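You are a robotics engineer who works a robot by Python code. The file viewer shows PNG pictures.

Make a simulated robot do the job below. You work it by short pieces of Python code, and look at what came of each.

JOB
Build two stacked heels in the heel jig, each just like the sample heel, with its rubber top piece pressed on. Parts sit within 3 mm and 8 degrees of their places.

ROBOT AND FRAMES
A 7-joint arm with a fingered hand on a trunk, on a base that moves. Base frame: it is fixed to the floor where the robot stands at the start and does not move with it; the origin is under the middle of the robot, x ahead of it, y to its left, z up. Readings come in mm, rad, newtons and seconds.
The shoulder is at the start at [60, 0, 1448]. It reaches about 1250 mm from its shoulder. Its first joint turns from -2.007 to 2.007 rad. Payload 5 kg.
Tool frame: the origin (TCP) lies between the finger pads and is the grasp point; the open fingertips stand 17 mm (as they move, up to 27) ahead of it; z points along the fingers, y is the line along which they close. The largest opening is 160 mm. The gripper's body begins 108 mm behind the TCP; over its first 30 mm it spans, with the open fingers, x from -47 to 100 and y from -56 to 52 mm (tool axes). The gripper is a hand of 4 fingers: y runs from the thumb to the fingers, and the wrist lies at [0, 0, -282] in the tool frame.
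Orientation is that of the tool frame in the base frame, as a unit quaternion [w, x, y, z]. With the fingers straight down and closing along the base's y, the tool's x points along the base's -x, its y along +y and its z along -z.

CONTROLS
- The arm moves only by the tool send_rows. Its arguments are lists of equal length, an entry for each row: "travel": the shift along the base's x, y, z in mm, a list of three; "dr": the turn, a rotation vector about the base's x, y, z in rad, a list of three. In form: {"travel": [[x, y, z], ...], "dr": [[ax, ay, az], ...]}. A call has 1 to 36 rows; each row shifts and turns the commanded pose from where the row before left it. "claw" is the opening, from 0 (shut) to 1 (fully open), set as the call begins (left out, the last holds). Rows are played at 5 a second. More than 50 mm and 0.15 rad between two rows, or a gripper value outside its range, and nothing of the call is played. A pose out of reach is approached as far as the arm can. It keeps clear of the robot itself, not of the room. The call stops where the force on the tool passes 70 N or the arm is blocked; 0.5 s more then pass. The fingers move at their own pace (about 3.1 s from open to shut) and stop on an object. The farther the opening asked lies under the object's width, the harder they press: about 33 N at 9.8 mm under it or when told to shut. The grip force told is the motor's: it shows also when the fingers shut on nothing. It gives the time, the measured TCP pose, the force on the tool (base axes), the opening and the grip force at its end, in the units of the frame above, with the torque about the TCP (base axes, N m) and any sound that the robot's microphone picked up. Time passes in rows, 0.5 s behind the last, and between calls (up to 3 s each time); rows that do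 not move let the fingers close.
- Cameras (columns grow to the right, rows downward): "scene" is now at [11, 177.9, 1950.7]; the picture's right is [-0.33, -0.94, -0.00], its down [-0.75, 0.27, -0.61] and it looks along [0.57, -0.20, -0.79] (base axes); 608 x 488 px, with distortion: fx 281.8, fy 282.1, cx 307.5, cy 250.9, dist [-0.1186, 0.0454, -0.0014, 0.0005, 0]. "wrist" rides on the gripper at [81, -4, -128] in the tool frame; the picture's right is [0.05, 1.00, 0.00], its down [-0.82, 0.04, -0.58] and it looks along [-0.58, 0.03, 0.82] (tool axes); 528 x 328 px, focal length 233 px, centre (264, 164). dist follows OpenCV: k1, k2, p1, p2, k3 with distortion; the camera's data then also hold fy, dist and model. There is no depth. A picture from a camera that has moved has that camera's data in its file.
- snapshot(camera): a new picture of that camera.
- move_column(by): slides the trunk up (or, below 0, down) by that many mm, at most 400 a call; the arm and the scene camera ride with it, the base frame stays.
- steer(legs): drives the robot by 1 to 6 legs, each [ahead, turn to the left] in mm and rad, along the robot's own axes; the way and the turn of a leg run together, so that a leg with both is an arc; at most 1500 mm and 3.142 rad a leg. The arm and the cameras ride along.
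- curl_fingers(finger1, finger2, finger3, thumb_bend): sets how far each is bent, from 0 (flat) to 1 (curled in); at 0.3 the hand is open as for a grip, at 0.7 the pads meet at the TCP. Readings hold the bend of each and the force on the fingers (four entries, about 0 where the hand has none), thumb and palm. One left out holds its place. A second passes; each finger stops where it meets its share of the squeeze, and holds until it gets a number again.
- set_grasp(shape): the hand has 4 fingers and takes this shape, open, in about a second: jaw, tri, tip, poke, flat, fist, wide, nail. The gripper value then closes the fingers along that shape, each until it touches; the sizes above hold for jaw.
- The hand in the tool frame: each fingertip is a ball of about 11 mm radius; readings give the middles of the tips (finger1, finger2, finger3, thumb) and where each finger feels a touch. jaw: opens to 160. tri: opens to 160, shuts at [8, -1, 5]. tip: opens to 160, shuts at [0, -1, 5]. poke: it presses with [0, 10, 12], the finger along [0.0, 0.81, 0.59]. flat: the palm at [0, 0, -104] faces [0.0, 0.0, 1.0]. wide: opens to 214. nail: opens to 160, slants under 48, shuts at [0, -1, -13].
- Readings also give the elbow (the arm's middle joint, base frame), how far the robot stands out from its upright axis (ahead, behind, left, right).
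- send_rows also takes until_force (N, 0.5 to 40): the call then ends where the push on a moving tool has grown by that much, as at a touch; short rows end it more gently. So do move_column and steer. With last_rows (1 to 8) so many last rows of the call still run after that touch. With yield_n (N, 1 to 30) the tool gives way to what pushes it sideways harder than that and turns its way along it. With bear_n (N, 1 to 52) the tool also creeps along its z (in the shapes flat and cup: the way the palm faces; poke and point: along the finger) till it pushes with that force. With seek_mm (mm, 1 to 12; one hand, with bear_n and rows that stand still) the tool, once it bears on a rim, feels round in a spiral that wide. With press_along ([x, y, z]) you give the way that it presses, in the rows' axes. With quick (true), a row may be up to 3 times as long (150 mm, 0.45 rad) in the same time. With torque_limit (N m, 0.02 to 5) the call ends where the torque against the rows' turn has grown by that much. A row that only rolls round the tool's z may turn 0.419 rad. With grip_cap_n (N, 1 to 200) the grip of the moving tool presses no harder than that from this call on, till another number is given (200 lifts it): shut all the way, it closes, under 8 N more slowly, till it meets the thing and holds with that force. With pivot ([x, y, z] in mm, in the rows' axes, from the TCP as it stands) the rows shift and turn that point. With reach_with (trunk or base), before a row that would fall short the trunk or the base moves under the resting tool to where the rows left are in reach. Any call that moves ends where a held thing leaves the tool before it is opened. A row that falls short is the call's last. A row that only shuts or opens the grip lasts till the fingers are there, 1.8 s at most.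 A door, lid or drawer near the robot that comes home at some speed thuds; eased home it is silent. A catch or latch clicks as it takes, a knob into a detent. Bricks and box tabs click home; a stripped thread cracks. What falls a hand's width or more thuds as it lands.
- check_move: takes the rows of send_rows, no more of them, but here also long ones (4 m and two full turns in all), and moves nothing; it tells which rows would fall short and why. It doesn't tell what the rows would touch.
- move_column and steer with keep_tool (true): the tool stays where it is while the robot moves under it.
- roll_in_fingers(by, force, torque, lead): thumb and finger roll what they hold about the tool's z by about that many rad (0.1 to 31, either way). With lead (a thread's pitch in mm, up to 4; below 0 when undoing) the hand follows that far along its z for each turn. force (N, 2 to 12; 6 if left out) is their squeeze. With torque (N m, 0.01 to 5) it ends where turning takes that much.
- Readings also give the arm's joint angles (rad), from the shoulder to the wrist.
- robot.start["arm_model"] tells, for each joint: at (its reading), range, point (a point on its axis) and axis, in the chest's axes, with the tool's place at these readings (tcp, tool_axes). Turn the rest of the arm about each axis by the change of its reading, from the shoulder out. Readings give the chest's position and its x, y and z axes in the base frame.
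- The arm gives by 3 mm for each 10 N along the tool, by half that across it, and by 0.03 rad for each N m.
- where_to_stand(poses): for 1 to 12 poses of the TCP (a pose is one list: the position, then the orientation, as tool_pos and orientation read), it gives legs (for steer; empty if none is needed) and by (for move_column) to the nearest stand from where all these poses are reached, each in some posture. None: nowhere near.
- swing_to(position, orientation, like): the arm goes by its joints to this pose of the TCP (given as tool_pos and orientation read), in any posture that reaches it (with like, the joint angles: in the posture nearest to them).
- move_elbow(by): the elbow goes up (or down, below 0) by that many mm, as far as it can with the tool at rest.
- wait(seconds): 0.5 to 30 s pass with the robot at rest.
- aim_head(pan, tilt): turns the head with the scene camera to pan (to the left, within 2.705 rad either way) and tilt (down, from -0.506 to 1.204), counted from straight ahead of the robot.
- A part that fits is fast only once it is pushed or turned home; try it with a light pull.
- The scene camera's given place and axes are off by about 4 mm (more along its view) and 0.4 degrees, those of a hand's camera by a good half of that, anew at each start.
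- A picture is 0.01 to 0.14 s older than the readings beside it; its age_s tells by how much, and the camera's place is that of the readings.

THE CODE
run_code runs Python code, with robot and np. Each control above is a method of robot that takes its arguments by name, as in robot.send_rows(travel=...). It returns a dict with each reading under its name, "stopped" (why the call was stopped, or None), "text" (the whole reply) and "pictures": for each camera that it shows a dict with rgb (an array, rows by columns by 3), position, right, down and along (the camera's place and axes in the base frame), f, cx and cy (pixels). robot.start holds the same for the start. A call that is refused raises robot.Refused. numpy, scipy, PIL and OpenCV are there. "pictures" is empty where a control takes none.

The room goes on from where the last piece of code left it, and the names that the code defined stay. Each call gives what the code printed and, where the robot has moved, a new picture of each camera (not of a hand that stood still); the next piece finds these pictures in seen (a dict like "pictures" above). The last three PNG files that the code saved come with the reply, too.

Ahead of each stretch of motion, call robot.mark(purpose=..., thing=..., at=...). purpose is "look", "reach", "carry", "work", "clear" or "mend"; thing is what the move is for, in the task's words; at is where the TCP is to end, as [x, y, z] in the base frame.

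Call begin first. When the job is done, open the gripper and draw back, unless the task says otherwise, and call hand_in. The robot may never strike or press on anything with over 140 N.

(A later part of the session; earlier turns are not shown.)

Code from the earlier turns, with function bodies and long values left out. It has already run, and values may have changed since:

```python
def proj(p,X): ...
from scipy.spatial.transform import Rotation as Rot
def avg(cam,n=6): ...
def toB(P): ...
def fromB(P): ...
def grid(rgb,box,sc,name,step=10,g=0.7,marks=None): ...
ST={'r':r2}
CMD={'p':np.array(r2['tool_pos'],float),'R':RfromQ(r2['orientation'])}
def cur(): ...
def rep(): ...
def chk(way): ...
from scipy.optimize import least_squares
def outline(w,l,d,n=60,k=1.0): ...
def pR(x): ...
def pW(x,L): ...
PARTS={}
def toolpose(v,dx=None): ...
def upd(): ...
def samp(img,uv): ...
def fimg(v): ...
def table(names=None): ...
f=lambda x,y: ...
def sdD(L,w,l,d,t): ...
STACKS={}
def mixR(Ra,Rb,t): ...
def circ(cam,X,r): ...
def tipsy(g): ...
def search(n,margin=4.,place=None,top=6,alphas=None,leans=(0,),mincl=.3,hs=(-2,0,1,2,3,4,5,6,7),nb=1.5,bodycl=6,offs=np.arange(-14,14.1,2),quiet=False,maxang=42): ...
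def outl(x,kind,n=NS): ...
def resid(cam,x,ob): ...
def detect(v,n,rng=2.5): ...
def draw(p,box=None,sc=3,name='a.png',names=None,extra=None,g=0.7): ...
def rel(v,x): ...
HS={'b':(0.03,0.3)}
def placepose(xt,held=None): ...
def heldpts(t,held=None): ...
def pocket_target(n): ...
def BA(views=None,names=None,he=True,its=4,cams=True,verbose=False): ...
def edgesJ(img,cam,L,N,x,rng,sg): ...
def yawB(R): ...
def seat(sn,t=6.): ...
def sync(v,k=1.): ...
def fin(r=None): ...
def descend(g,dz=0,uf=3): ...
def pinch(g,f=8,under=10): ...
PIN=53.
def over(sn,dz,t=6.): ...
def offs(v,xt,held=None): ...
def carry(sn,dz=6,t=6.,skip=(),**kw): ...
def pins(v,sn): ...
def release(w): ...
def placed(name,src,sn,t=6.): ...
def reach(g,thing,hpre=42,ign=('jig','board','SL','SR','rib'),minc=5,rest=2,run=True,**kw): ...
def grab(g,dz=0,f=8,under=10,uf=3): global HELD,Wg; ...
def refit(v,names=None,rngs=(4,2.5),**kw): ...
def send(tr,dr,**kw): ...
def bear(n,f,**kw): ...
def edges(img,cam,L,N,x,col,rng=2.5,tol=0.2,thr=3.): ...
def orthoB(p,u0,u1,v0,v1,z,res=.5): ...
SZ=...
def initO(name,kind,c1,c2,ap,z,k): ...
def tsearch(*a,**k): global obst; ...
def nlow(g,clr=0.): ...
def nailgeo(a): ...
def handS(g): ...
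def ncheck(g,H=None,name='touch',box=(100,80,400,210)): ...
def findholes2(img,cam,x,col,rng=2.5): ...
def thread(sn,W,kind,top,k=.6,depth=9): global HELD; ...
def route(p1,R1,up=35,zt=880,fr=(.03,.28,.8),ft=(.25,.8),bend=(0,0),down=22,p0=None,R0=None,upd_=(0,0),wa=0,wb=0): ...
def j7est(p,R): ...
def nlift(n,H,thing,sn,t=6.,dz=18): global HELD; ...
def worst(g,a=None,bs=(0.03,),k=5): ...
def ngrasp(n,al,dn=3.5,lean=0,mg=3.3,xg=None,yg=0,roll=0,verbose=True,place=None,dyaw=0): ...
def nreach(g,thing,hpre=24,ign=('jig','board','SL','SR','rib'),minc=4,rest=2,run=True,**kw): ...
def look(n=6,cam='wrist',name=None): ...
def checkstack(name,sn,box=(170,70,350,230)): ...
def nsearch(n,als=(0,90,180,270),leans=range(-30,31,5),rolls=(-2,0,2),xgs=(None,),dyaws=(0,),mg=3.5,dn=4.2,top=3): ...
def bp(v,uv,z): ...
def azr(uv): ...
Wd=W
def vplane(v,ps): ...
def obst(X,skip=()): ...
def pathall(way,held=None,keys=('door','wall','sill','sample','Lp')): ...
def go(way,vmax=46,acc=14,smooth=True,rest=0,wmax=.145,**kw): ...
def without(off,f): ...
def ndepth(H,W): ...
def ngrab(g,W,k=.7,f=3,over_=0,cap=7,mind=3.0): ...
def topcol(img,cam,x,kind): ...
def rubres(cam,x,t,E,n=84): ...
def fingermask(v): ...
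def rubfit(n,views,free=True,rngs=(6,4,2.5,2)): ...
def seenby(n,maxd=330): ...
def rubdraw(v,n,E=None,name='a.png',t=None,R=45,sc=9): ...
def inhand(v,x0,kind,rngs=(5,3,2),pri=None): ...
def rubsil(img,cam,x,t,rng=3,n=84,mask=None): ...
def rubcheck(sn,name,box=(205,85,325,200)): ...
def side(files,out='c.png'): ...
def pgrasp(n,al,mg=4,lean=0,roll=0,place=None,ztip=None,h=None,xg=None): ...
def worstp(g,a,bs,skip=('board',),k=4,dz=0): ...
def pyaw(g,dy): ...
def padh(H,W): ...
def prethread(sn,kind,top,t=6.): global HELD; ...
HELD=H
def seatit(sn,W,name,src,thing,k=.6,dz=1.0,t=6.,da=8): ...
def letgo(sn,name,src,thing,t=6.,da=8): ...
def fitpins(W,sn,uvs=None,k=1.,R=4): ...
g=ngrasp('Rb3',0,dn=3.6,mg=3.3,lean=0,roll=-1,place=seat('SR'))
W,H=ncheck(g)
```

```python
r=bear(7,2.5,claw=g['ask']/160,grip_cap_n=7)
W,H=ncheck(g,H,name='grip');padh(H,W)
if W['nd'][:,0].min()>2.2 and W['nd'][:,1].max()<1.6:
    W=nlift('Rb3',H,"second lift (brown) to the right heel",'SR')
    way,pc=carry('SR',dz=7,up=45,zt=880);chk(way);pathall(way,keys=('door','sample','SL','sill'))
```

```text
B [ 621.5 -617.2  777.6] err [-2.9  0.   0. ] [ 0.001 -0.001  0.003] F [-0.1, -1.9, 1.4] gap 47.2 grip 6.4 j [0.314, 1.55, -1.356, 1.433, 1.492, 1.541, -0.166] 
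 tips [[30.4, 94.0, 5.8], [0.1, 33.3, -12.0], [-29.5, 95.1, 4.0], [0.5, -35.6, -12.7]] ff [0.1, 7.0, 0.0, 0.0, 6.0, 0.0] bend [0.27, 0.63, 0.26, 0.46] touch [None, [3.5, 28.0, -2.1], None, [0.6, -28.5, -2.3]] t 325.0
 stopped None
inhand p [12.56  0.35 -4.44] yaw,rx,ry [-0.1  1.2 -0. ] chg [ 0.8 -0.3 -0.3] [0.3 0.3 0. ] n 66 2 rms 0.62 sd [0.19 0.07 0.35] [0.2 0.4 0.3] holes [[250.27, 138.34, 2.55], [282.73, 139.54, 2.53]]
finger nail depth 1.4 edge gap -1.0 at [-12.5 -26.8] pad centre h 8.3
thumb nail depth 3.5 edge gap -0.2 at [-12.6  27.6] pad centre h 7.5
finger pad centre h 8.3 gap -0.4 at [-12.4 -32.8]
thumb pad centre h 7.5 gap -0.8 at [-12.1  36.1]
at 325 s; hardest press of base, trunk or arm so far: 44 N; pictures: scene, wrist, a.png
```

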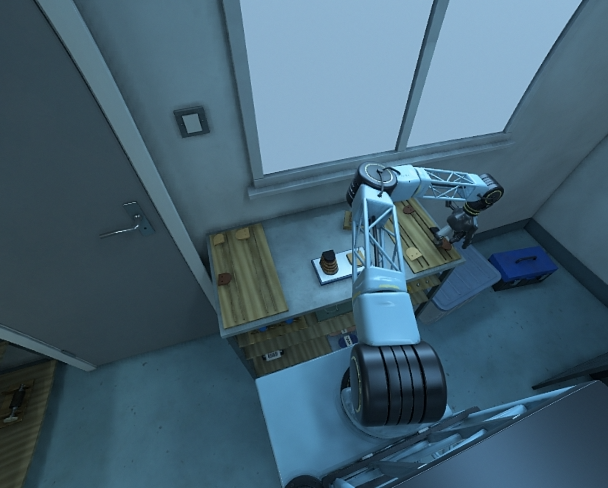

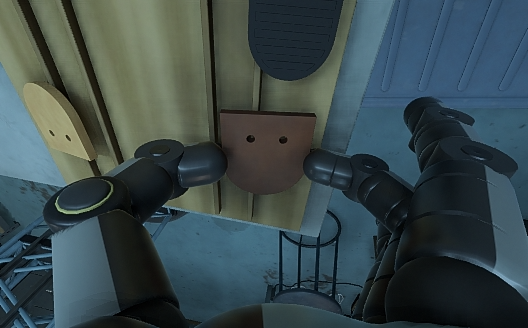

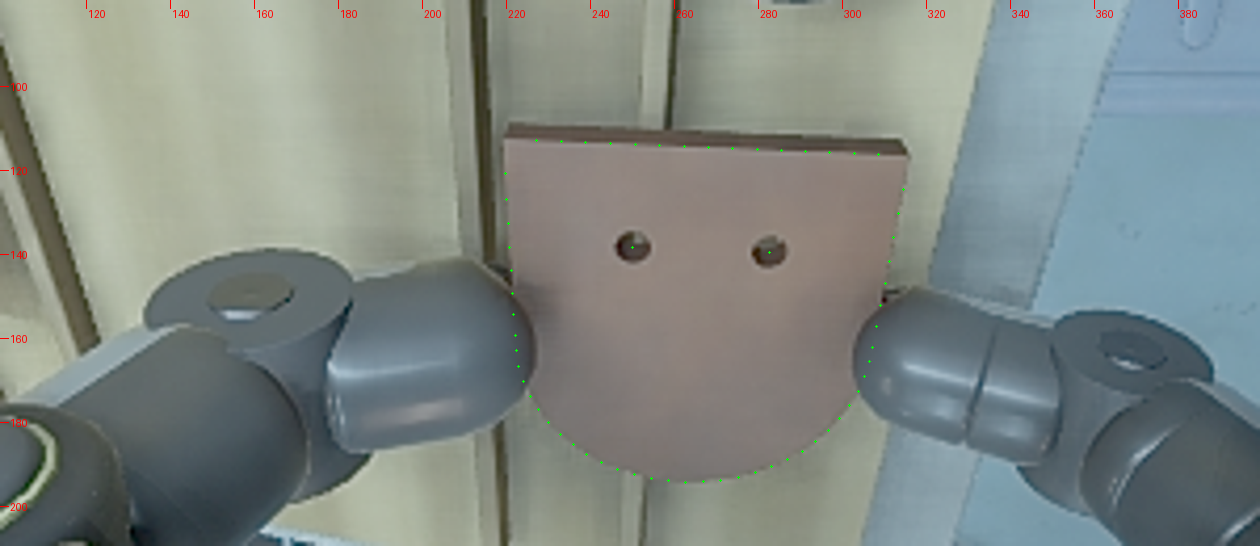

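```python
r=bear(6,8,grip_cap_n=5)
W,H=ncheck(g,H,name='grip');padh(H,W)
```

```text
B [ 621.4 -616.5  776.1] err [-3.1  0.8  0. ] [-0.001 -0.003  0.005] F [-0.5, -1.7, 8.3] gap 47.3 grip 5.1 j [0.314, 1.55, -1.354, 1.433, 1.492, 1.538, -0.164] 
 tips [[29.9, 98.8, 1.9], [0.1, 33.3, -12.0], [-29.6, 98.6, 3.3], [0.2, -36.3, -14.1]] ff [0.1, 7.7, 0.1, 0.1, 6.6, 0.1] bend [0.24, 0.63, 0.24, 0.46] touch [None, [1.3, 26.5, -3.3], None, [-0.2, -27.8, -2.5]] t 326.5
 stopped None
inhand p [12.62  0.17 -5.37] yaw,rx,ry [-0.1  1.5 -0.2] chg [ 0.1 -0.2 -0.9] [ 0.3 -0.2 -0. ] n 66 2 rms 0.68 sd [0.18 0.07 0.33] [0.2 0.4 0.3] holes [[249.85, 139.06, 2.52], [282.48, 140.14, 2.49]]
finger nail depth 2.1 edge gap -0.8 at [-12.6 -27. ] pad centre h 7.5
thumb nail depth 3.1 edge gap 0.3 at [-12.7  28.1] pad centre h 7.8
finger pad centre h 7.5 gap -0.9 at [-12.4 -33. ]
thumb pad centre h 7.8 gap -0.2 at [-12.5  36.7]
at 327 s; hardest press of base, trunk or arm so far: 44 N; pictures: scene, wrist, a.png
```

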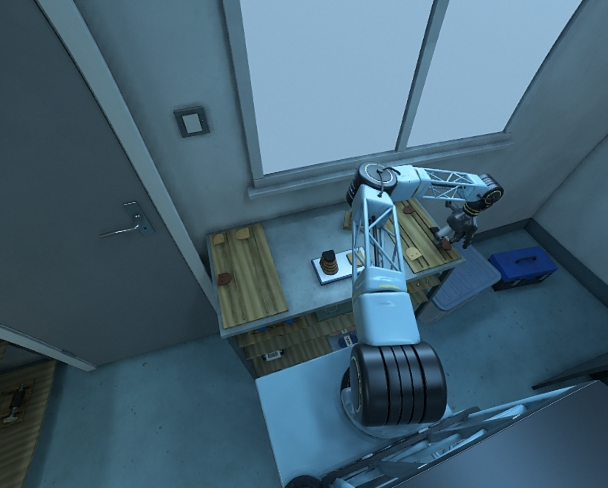

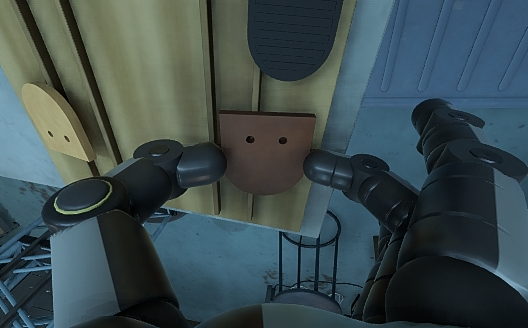

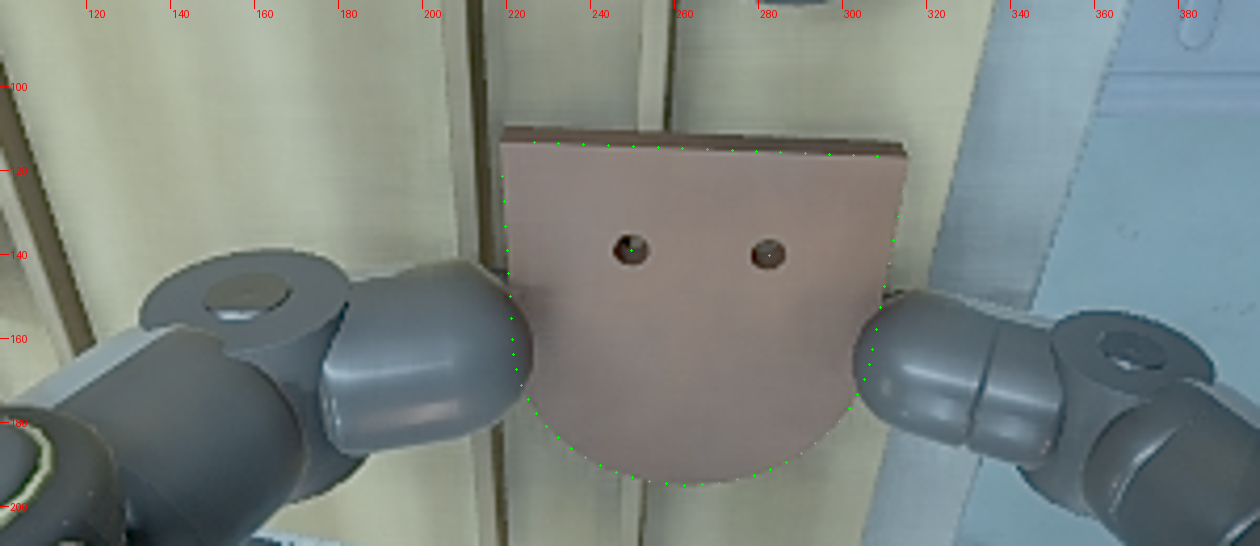

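```python
def nlift(n,H,thing,sn,t=6.,dz=18,duv=(0,0),**kw):
    global HELD
    PARTS[n]['on']=False
    robot.mark(purpose="carry",thing=thing,at=placepose(seat(sn,t),H)[0].tolist())
    r=go([(CMD['p']+fromB([*duv,dz]),CMD['R'])],vmax=6,acc=3,**kw);fin()
    W=look(6,name='lift'+n);upd();HELD=inhand(W,H,PARTS[n]['kind']);ndepth(HELD,W)
    draw(W,(100,80,400,210),4.2,'a.png',g=.5,extra=[W['held']],names=['Sr']);return W
W=nlift('Rb3',H,"second lift (brown) to the right heel",'SR',dz=20,duv=(0,2),grip_cap_n=7)
way,pc=carry('SR',dz=7,up=45,zt=880,upd_=(0,20));chk(way);pathall(way,keys=('door','sample','SL','sill'))
```

```text
B [ 622.5 -612.6  793. ] err [-2.   2.6 -3.1] [ 0.001 -0.003  0.005] F [-0.5, 0.3, 0.2] gap 47.2 grip 7.3 j [0.305, 1.524, -1.358, 1.45, 1.47, 1.546, -0.169] 
 tips [[29.4, 94.8, 4.7], [0.1, 33.3, -12.0], [-30.4, 94.2, 5.0], [0.2, -36.3, -14.1]] ff [0.0, 5.4, 0.0, 0.0, 5.0, 0.0] bend [0.27, 0.63, 0.27, 0.46] touch [None, [2.1, 26.8, -1.7], None, [1.4, -27.4, -2.5]] t 328.0
inhand p [12.61  0.01 -4.91] yaw,rx,ry [ 0.1  1.  -0.4] chg [-0.  -0.2  0.5] [-0.5 -0.2  0.2] n 66 2 rms 0.91 sd [0.2  0.07 0.36] [0.2 0.4 0.3] holes [[249.59, 138.7, 2.54], [282.28, 139.84, 2.51]]
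finger nail depth 1.8 edge gap -0.7 at [-12.7 -27.1] pad centre h 7.8
thumb nail depth 2.4 edge gap 0.2 at [-12.6  28. ] pad centre h 8.6
roll 0.59 (j5+j7 now 1.30) -> 1.18 turn -1 res [-11.  -2.   0.]
[('SR', (15.0, 1.0)), ('board', (17.5, 0.0)), ('rib', (19.1, 0.0)), ('Rr', (22.4, 0.0))] 13
every row is in reach
fingertips at the last pose, as now bent (base frame): [[764.0, -137.0, 840.0], [720.0, -83.0, 855.0], [706.0, -151.0, 839.0], [704.0, -16.0, 856.0]]
{'door': (530.7, 0.95), 'sample': (99.8, 0.97), 'SL': (22.9, 0.97), 'sill': (178.1, 0.97)}
at 328 s; hardest press of base, trunk or arm so far: 44 N; pictures: scene, wrist, a.png
```

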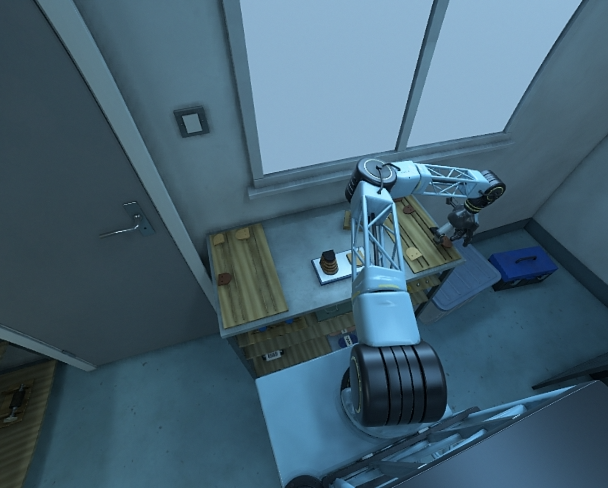

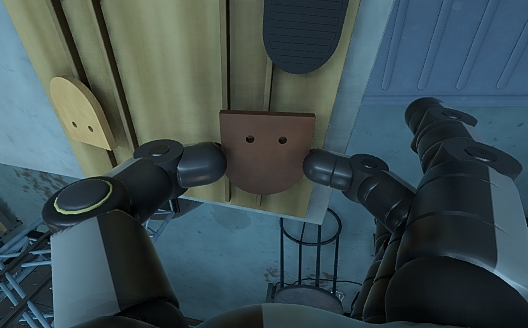

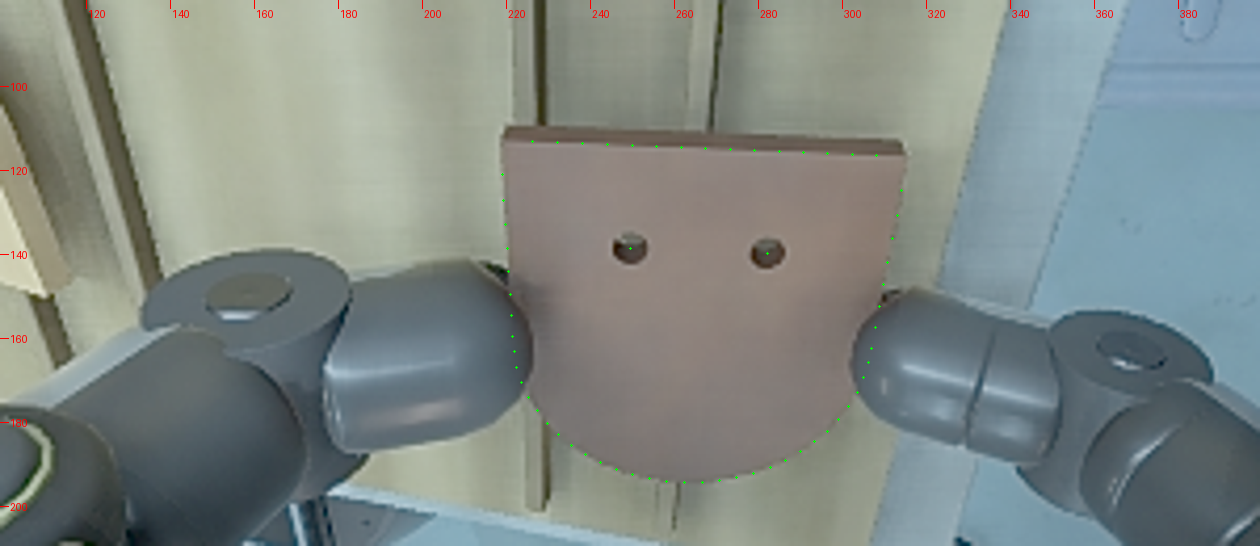

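```python
sync(W,.7);way,pc=carry('SR',dz=7,up=45,zt=880,upd_=(0,20))
r=go(way,vmax=34,acc=9,rest=2);fin()
W=prethread('SR','brown',['R1'])
```

```text
true-cmd [-2.3   2.84 -3.19] [ 0.0016 -0.002   0.0023]
roll 0.59 (j5+j7 now 1.30) -> 1.18 turn -1 res [-11.  -2.   0.]
[('SR', (15.0, 1.0)), ('board', (15.2, 0.0)), ('rib', (16.4, 0.0)), ('Rr', (22.7, 0.0))] 13
B [ 678.9 -237.2  845.1] err [ 1.6 -1.4 -0.9] [0.008 0.004 0.002] F [0.2, -0.1, -0.4] gap 47.2 grip 7.7 j [-0.595, 1.471, -1.466, 2.159, 1.536, 1.419, 0.038] 
 tips [[29.4, 94.8, 4.7], [0.1, 33.3, -12.0], [-30.4, 94.2, 5.0], [0.2, -36.3, -14.1]] ff [0.1, 4.9, 0.0, 0.0, 4.9, 0.0] bend [0.27, 0.63, 0.27, 0.46] touch [None, [2.7, 27.3, -2.0], None, [1.8, -27.8, -2.3]] t 331.9
inhand p [12.6   0.04 -4.52] yaw,rx,ry [ 0.   1.3 -0.4] chg [-0.   0.   0.4] [ 0.3  0.  -0. ] n 63 2 rms 0.28 sd [0.17 0.07 0.31] [0.2 0.3 0.2] holes [[249.64, 138.37, 2.57], [282.33, 139.57, 2.53]]
{'J': (44, 0, 0.27)} HE [ 1.5504 -1.4571 -1.6515  0.0005  0.0019  0.0013 -0.0772]
part vs target [ 0.69 -0.55  6.14] rot(part axes) [0.72 0.15 0.02]
true-cmd [ 0.7  -0.5  -0.44] [0.0072 0.0039 0.001 ]
at 332 s; hardest press of base, trunk or arm so far: 44 N; pictures: scene, wrist, a.png
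```

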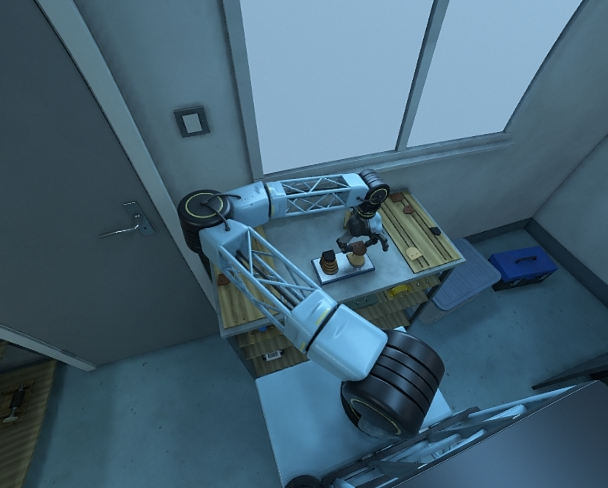

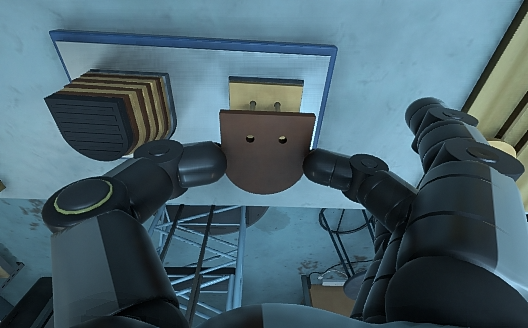

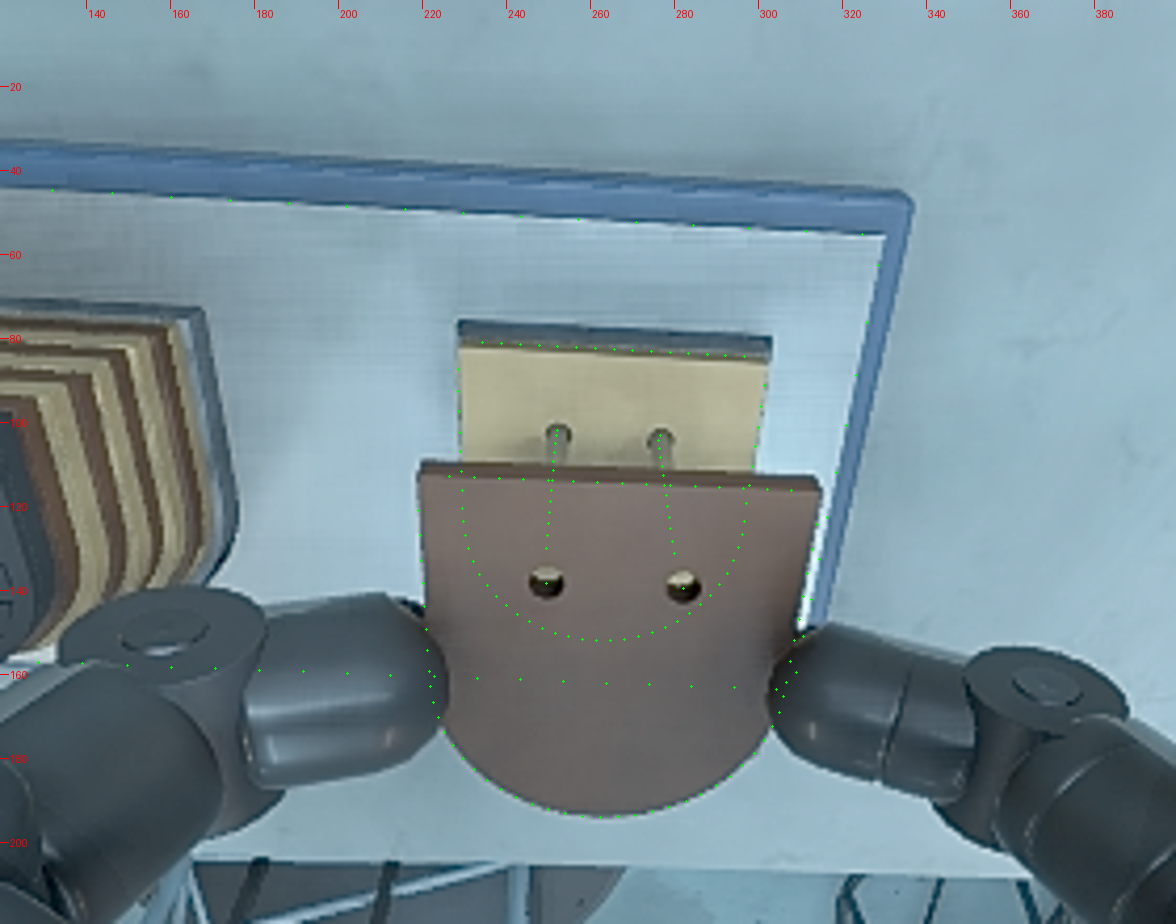

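```python
robot.mark(purpose="carry",thing="second lift (brown) onto the pins of the right heel",at=placepose(seat('SR'))[0].tolist())
W=thread('SR',W,'brown',['R1'],k=.6)
def leftclear(p,R,a):
    S=handS(a);X=p+R.apply(S[:,:3]);x=STACKS['SL'][0];L=pR(x).inv().apply(X-x[:3])
    d=np.min([sdD(L-[0,0,6*k],*SZ[k],16,6) for k in range(1,9)]+[sdD(L-[0,0,56.5],41,43.5,16,8)],0)-S[:,3];return round(float(d.min()),1),S[d.argmin()].round(0).tolist()
def rolled(sn,dz,deg,t=6.):
    xt=seat(sn,t);p,R,_=HELD;Rt=Rot.from_euler('z',xt[3])*Rot.from_euler('x',deg,degrees=True)*R.inv();return xt[:3]+[0,0,dz]-Rt.apply(p),Rt
for dz in(1,3,5):
    for deg in(0,3,5):print(dz,deg,leftclear(*rolled('SR',dz,deg),47),leftclear(*rolled('SR',dz+2,deg),53))
```

```text
true-cmd [ 0.7  -0.5  -0.44] [0.0072 0.0039 0.001 ]
B [ 677.6 -236.   830. ] err [ 0.3 -0.1 -0.4] [ 0.003 -0.002  0.001] F [0.8, 0.0, -0.8] gap 47.2 grip 6.9 j [-0.602, 1.489, -1.447, 2.166, 1.567, 1.401, 0.033] 
 tips [[29.4, 94.8, 4.7], [0.1, 33.3, -12.0], [-30.4, 94.2, 5.0], [0.2, -36.3, -14.1]] ff [0.0, 5.0, 0.1, 0.0, 4.8, 0.0] bend [0.27, 0.63, 0.27, 0.46] touch [None, [2.4, 26.4, -1.9], None, [0.9, -27.5, -2.6]] t 333.5
stopped None
inhand p [12.57  0.13 -4.57] yaw,rx,ry [-0.   1.6 -0.5] chg [-0.   0.1 -0. ] [ 0.3 -0.1 -0.1] n 60 2 rms 0.35 sd [0.19 0.08 0.34] [0.2 0.4 0.3] holes [[249.92, 138.66, 2.69], [282.59, 139.8, 2.64]]
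{'J': (43, 0, 0.27), 'JL': (22, 0, 0.33)} HE [ 1.5559 -1.4584 -1.6515  0.0005  0.0019  0.0013 -0.0697]
part vs target [-0.4   0.16 -9.29] rot(part axes) [ 0.13 -0.18  0.03]
true-cmd [-0.38  0.16 -0.33] [ 0.0029 -0.0026  0.0005]
1 0 (-2.9, [0.0, -74.0, -60.0, 21.0]) (-2.7, [0.0, -75.0, -60.0, 21.0])
1 3 (1.7, [0.0, -74.0, -60.0, 21.0]) (2.1, [0.0, -75.0, -60.0, 21.0])
1 5 (4.9, [0.0, -74.0, -60.0, 21.0]) (4.7, [0.0, -70.0, -48.0, 19.0])
3 0 (-1.7, [0.0, -74.0, -60.0, 21.0]) (-1.3, [0.0, -75.0, -60.0, 21.0])
3 3 (3.0, [0.0, -74.0, -60.0, 21.0]) (3.1, [0.0, -70.0, -48.0, 19.0])
3 5 (6.2, [0.0, -74.0, -60.0, 21.0]) (5.4, [0.0, -70.0, -48.0, 19.0])
5 0 (-0.3, [0.0, -74.0, -60.0, 21.0]) (0.3, [0.0, -75.0, -60.0, 21.0])
5 3 (4.4, [0.0, -74.0, -60.0, 21.0]) (3.8, [0.0, -70.0, -48.0, 19.0])
5 5 (7.1, [0.0, -68.0, -48.0, 19.0]) (6.2, [0.0, -70.0, -48.0, 19.0])
at 334 s; hardest press of base, trunk or arm so far: 44 N; pictures: scene, wrist, a.png
```

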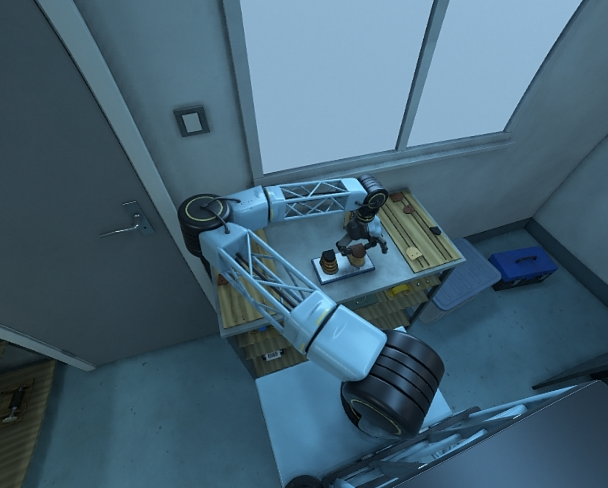

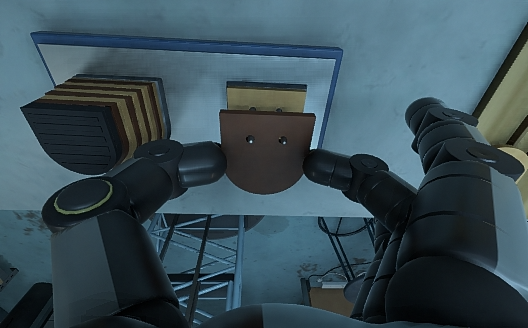

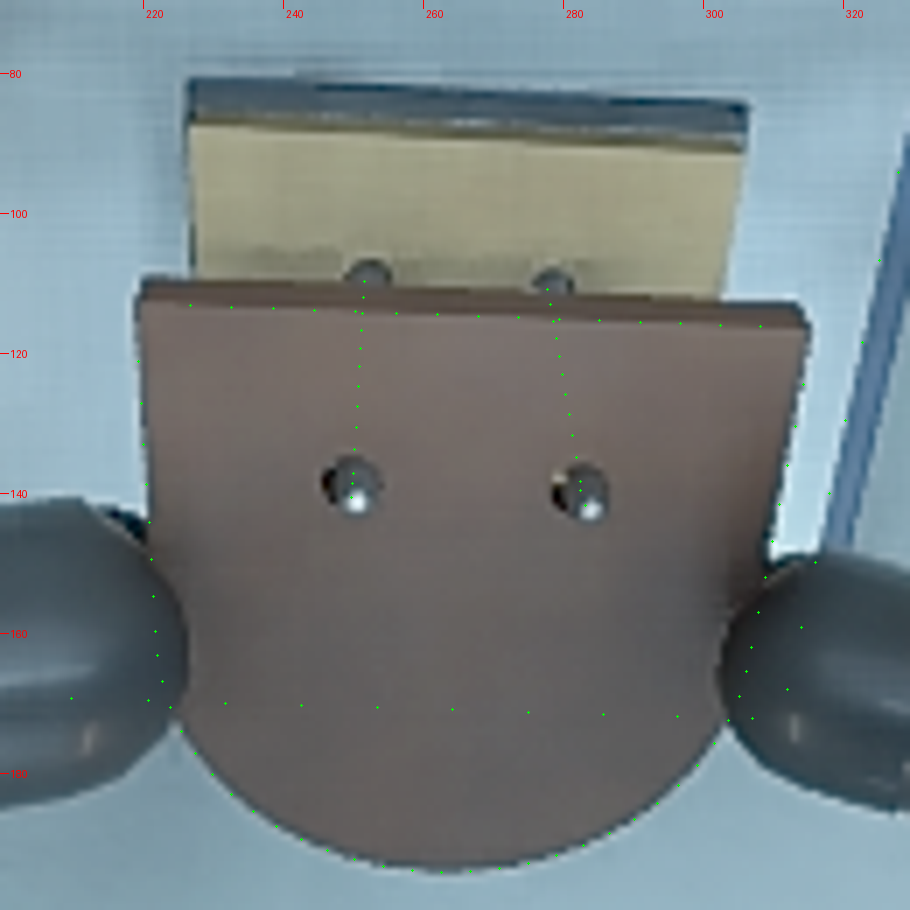

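```python
fitpins(W,'SR',[(250.6,140.9),(283.7,142)],k=.6)
sync(W,.6)
pm,Rm=rolled('SR',18,2.5);pe,Re=rolled('SR',4,5)
r=go([(pm,Rm),(pe,Re)],vmax=4.5,acc=2.5,until_force=2.5);fin();ab=toB(cur()[0]-pe);print(ab.round(1))
if ab[2]<3:W=letgo('SR','R2','Rb3','second lift on the right heel',da=6)
```

```text
pins seen [[283.7, 142.0], [250.6, 140.9]] pred [[283.1, 141.7], [249.8, 140.6]] shift [-0.2  -0.44  0.  ] 0.02 res [ 0.3  0.1 -0.3 -0.1  0. ] -> [ 689.84 -236.42  784.81]
true-cmd [-0.38  0.16 -0.33] [ 0.0029 -0.0026  0.0005]
STOPPED stopped in row 9: the force on the tool changed by as much as was asked; the commanded pose now lies on the row's line, as far along as the tool got
B [ 676.8 -235.3  801.9] err [-0.4  0.5  0. ] [-0.003  0.001  0.001] F [1.0, -0.2, -1.2] gap 47.2 grip 7.5 j [-0.55, 1.491, -1.384, 2.142, 1.599, 1.415, 0.005] 
 tips [[29.4, 94.8, 4.7], [0.1, 33.3, -12.0], [-30.4, 94.2, 5.0], [0.2, -36.3, -14.1]] ff [0.0, 5.4, 0.1, 0.0, 5.1, 0.0] bend [0.27, 0.63, 0.27, 0.46] touch [None, [3.5, 27.1, -1.6], None, [2.3, -27.8, -1.5]] t 335.8
[-0.4  0.4  5.5]
at 336 s; hardest press of base, trunk or arm so far: 44 N; pictures: scene, wrist
```

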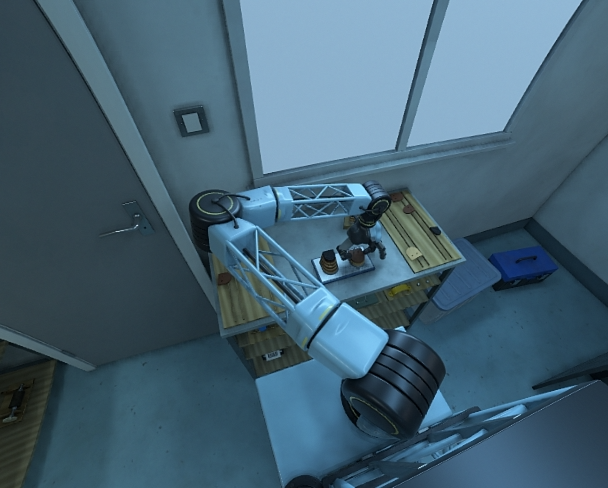

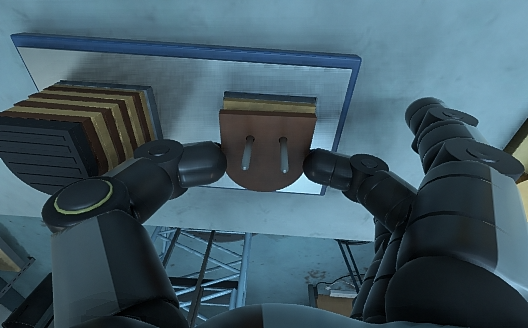

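```python
W=look(8,name='stopR2');upd();H2=inhand(W,HELD,'brown',rngs=(3,2),pri=[1.5,1.5,1.5,.04,.06,.04]);refit(W,names=['J'],rngs=(3,2));offs(W,seat('SR'),H2);sync(W,0);print(leftclear(*toolpose(W),47),ST['r']['torque'])
x=STACKS['SL'][0];ex=[proj(W['cam'],pW(x+np.r_[0,0,h,np.zeros(6)],outline(*sz,16)[0])) for h,sz in((56,(41,43.5)),(0,SZ[0]))]
draw(W,(0,50,340,240),3.7,'a.png',g=.6,extra=[W['held'],pins(W,'SR')]+ex,names=['J'])
fitpins(W,'SR',k=0)
```

```text
inhand p [12.88  0.07 -5.13] yaw,rx,ry [-0.1  1.1 -4.1] chg [ 0.3  0.  -0.6] [-0.2 -3.8 -0.1] n 64 2 rms 0.44 sd [0.18 0.07 0.32] [0.2 0.3 0.2] holes [[249.75, 138.52, 2.68], [282.51, 139.87, 2.65]]
{'J': (37, 0, 0.26)} HE [ 1.553  -1.4586 -1.6515  0.0005  0.0019  0.0013 -0.071 ]
part vs target [-0.6   0.14 10.24] rot(part axes) [ 3.7  -3.67 -0.19]
true-cmd [-0.89  0.23  0.15] [-0.0024  0.0008  0.0011]
(7.8, [0.0, -68.0, -48.0, 19.0]) [0.02, -0.03, -0.01]
pins seen [[284.3, 170.4], [244.3, 167.4]] pred [[284.1, 169.9], [244.2, 167.1]] shift [-0.22 -0.06  0.  ] -0.08 res [-0.3 -0.2  0.3  0.2 -0.2] -> [ 689.84 -236.42  784.81]
at 336 s; hardest press of base, trunk or arm so far: 44 N; pictures: a.png
```

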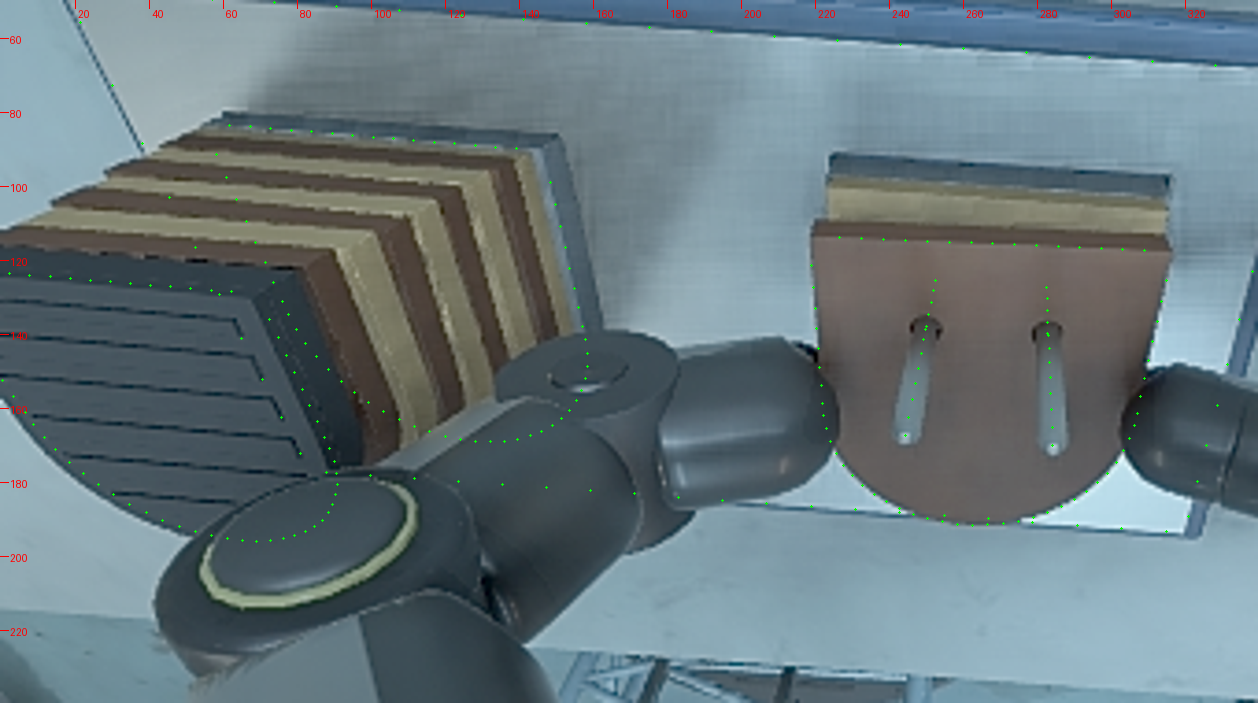

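```python
d_=fromB([.8,0,-4.5])
r=send([d_/3]*3,np.zeros((3,3)),until_force=3);rep();fin()
W=letgo('SR','R2','Rb3','second lift on the right heel',da=6);fitpins(W,'SR')
```

```text
B [ 677.6 -235.5  797.3] err [-0.4  0.3 -0.1] [0.005 0.002 0.001] F [-0.8, 0.7, 0.1] gap 47.2 grip 6.3 j [-0.543, 1.491, -1.372, 2.136, 1.606, 1.415, 0.002] 
 tips [[29.4, 94.8, 4.7], [0.1, 33.3, -12.0], [-30.4, 94.2, 5.0], [0.2, -36.3, -14.1]] ff [0.1, 5.4, 0.1, 0.0, 5.3, 0.0] bend [0.27, 0.63, 0.27, 0.46] touch [None, [2.9, 27.4, -0.6], None, [3.4, -27.6, -1.9]] t 336.8
B [ 676.  -235.5  801.2] err [-2.1  0.3 -0.3] [0.005 0.    0.001] F [0.7, -0.3, 0.1] gap 51.5 grip 0.1 j [-0.545, 1.485, -1.379, 2.14, 1.599, 1.415, 0.002] 
 tips [[30.4, 111.1, -4.7], [0.5, 36.1, -7.4], [-30.3, 110.5, -3.8], [0.2, -39.4, -10.3]] ff [0.0, 0.0, 0.0, 0.0, 0.0, 0.0] bend [0.14, 0.6, 0.14, 0.47] touch None t 337.9
{'J': (37, 0, 0.24), 'JL': (20, 0, 0.42)} HE [ 1.5586 -1.4583 -1.6515  0.0005  0.0019  0.0013 -0.0665]
true-cmd [-1.3   0.48  0.17] [ 0.0053 -0.0014  0.0016]
seat holes at [[251.9, 130.1], [282.9, 132.4]]
pins seen [[284.4, 170.1], [244.2, 167.1]] pred [[284.1, 170.8], [244.2, 167.8]] shift [ 0.46 -0.06  0.  ] -0.05 res [-0.4 -0.2  0.4  0.1 -0.1] -> [ 690.3  -236.48  784.81]
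at 338 s; hardest press of base, trunk or arm so far: 44 N; pictures: scene, wrist, a.png
```

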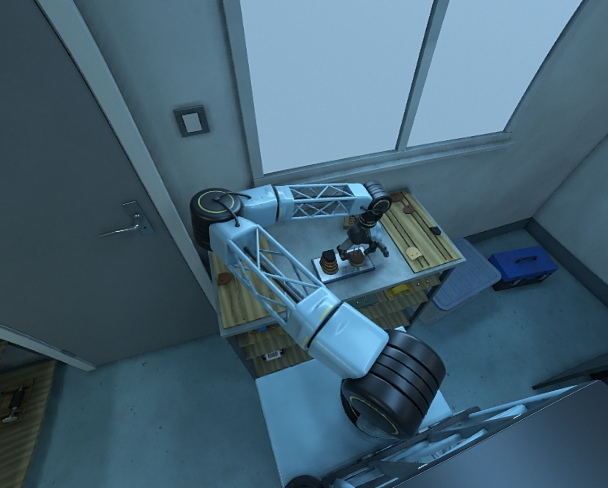

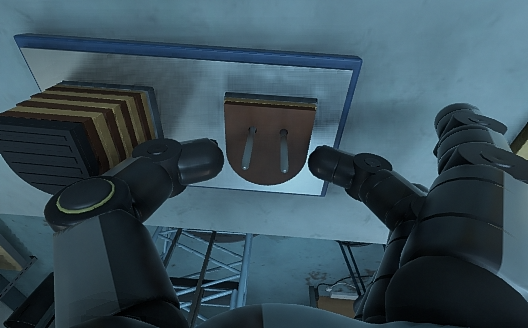

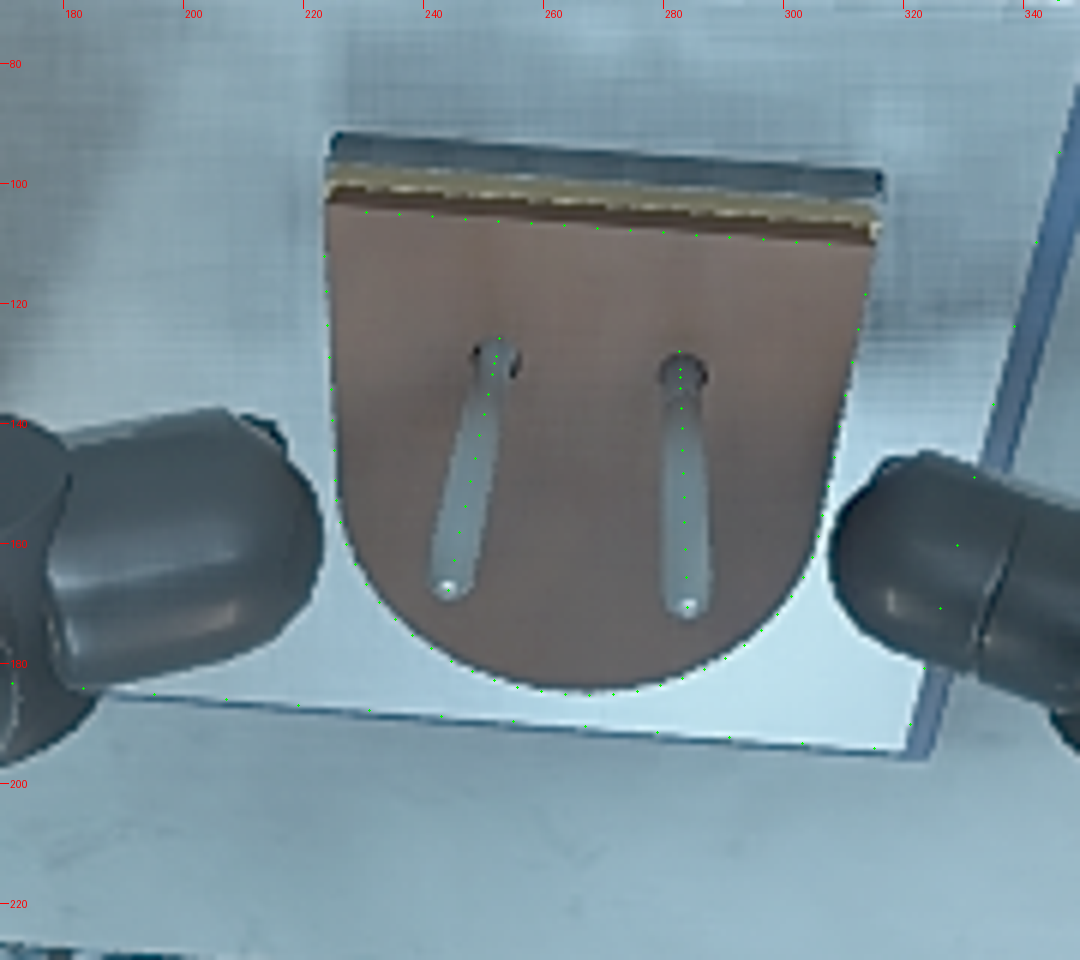

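```python
print('wall foot (wrist view)',bp(Wd,(0,90),761),bp(Wd,(118,127),761),bp(Wd,(300,180),761),'tray end',bp(Wd,(122,112),769.7),bp(Wd,(300,165),769.7))
S0=avg('scene',4)
def wl(pts):return np.vstack([np.linspace(fromB(a),fromB(b),12) for a,b in pts])
uu=lambda u,v:u+.027*(v-90)
M=[wl([([uu(972,98),98,z],[uu(972,-900),-900,z]) for z in(910,950)]+[([uu(972,98),98,z],[uu(1022,98),98,z]) for z in(910,950)]+[([uu(1022,320),320,761],[uu(1022,-660),-660,761]),([uu(985,80),80,950],[uu(985,80),80,1400]),([911,341,700],[911,341,1400])])]
grid(S0['rgb'],(140,90,340,290),5.5,'a.png',step=20,marks=[proj(S0,M[0])],g=.6)
def fsearch(n,al,leans,rolls,dyaws,dlow=3.6,mg=3,top=6,hard=('wall','sill','frame','door','sample','SL','SR')):
    x=PARTS[n]['x'];span=x[6] if al%180==0 else x[7];L=[]
    for lean in leans:
        for roll in rolls:
            for dy in dyaws:
                g=mkg(n,al,lean,roll,dy,dlow,mg);m={}
                for a,bs in((g['ao'],(.03,)),(g['gap'],(.03,.12,.25))):
                    HS['b']=bs;S=handS(a);HS['b']=(.03,.22);S[6,3]=8.7;S[15,3]=11.5;o=obst(g['p']+g['R'].apply(S[:,:3]),(n,))
                    for k,v in o.items():
                        d=v-S[:,3]
                        if k in('board','rib') and len(bs)>1:m['idle']=min(m.get('idle',99),d.min());d=np.r_[d[:24]]
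                        key='hard' if k in hard else 'tray' if k in('board','rib') else 'parts'
                        if d.min()<m.get(key,(99,))[0]:m[key]=(round(float(d.min()),1),k,int(d.argmin()))
                sc=min(m['hard'][0]-10,m['tray'][0]+1,m.get('parts',(99,))[0],2)+.04*min(m['idle'],0)-.01*abs(lean)-.08*abs(roll)-.05*abs(dy)
                L.append((round(sc,2),lean,roll,dy,m))
    L.sort(key=lambda t:-t[0])
    for l in L[:top]:print(n,al,l)
def mkg(n,al,lean,roll,dy,dlow=3.6,mg=3,**kw):
    x=PARTS[n]['x'];span=x[6] if al%180==0 else x[7]
    g=ngrasp(n,al,dn=dlow+span/2*abs(np.sin(np.radians(roll))),mg=mg,lean=lean,roll=roll,verbose=False,**kw) if False else ngq(n,al,dlow+span/2*abs(np.sin(np.radians(roll))),lean,mg,roll,**kw)
    return pyaw(g,dy) if dy else g
_aa=np.arange(10,90,.1);_ng=np.array([nailgeo(a)[2][0]-nailgeo(a)[3][0] for a in _aa])
def ngq(n,al,dn,lean,mg,roll,xg=None):
    x=PARTS[n]['x'];w,l,d=x[6:9];xc=d-l+w/2;A1=w*(d-xc);A2=np.pi*w*w/8;com=(A1*(d+xc)/2+A2*(xc-2*w/(3*np.pi)))/(A1+A2)
    across=al%180==0;span=w if across else l;cx_=(com if xg is None else xg) if across else d-l/2
    ac=np.interp(span,_ng,_aa);ao=np.interp(span+2*mg,_ng,_aa);fc,tc,fn,tn=nailgeo(ac);r0=np.arctan2(fn[1]-tn[1],fn[0]-tn[0])
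    R=pR(x)*Rot.from_euler('z',np.radians(al))*Rot.from_euler('x',np.pi)*Rot.from_euler('x',np.radians(roll))*Rot.from_euler('y',np.radians(lean))*Rot.from_euler('x',-r0)
    return dict(n=n,p=pW(x,np.array([cx_,0,-dn]))-R.apply([0,(fn[0]+tn[0])/2,(fn[1]+tn[1])/2]),R=R,gap=ac,ao=ao,al=al,ask=span-18)
table(['LtB','LtA'])
fsearch('LtB',90,(15,20,25,30),(0,2,4,6,8),(-8,-4,0,4,8,12))
fsearch('LtB',270,(-25,-20,-15,-10,-5),(0,-3,-6,-9),(-12,-8,-4,0,4,8,12),top=3)
```

```text
wall foot (wrist view) [1020.7 -120.2  761. ] [1025.8   40.   761. ] [1027.1  265.8  761. ] tray end [996.6  58.6 769.7] [1000.5  259.5  769.7]
LtB  [951.3 136.8 782.5] yaw -96.0 tilt rx,ry [ 0.9 -9. ] wld [53.5 59.2 16. ] sd [0.33 0.11] [0.1 0.1]
LtA  [951.9 247.8 781.9] yaw 178.4 tilt rx,ry [16.   0.1] wld [45.3 48.7 16. ] sd [0.32 0.1 ] [0.1 0.1]
LtB 90 (np.float64(-3.68), 20, 4, 0, {'tray': (-4.0, 'board', 5), 'hard': (13.7, 'wall', 54), 'parts': (-2.4, 'LtA', 18), 'idle': np.float64(-4.0439022922471395)})
LtB 90 (np.float64(-3.87), 20, 4, 4, {'tray': (-4.0, 'board', 5), 'hard': (13.0, 'wall', 54), 'parts': (-2.0, 'LtA', 17), 'idle': np.float64(-3.686606311577293)})
LtB 90 (np.float64(-3.9), 20, 4, -4, {'tray': (-4.0, 'board', 5), 'hard': (14.6, 'wall', 90), 'parts': (-2.7, 'LtA', 18), 'idle': np.float64(-4.474225983786482)})
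LtB 90 (np.float64(-3.92), 20, 6, 0, {'tray': (-3.9, 'board', 5), 'hard': (14.1, 'wall', 54), 'parts': (-1.3, 'LtA', 17), 'idle': np.float64(-8.46787061498128)})
LtB 90 (np.float64(-3.96), 20, 4, 8, {'tray': (-3.9, 'board', 5), 'hard': (12.5, 'wall', 54), 'parts': (-1.4, 'LtA', 17), 'idle': np.float64(-3.4040787518794104)})
LtB 90 (np.float64(-4.0), 20, 2, 8, {'tray': (-4.0, 'board', 5), 'hard': (12.8, 'wall', 54), 'parts': (-3.1, 'LtA', 18), 'idle': np.float64(-3.5643651570532295)})
LtB 270 (np.float64(-7.37), -20, -9, 0, {'tray': (-6.5, 'board', 24), 'hard': (23.1, 'wall', 29), 'parts': (-4.5, 'LtA', 26), 'idle': np.float64(-23.814908133347558)})
LtB 270 (np.float64(-7.48), -10, -6, 0, {'tray': (-5.8, 'board', 24), 'hard': (9.0, 'sill', 42), 'parts': (-6.0, 'LtA', 62), 'idle': np.float64(-22.584390456754363)})
LtB 270 (np.float64(-8.43), -15, -9, 0, {'tray': (-5.1, 'rib', 15), 'hard': (15.1, 'sill', 78), 'parts': (-6.7, 'LtA', 26), 'idle': np.float64(-21.484104197710167)})
at 338 s; hardest press of base, trunk or arm so far: 44 N; pictures: a.png
```

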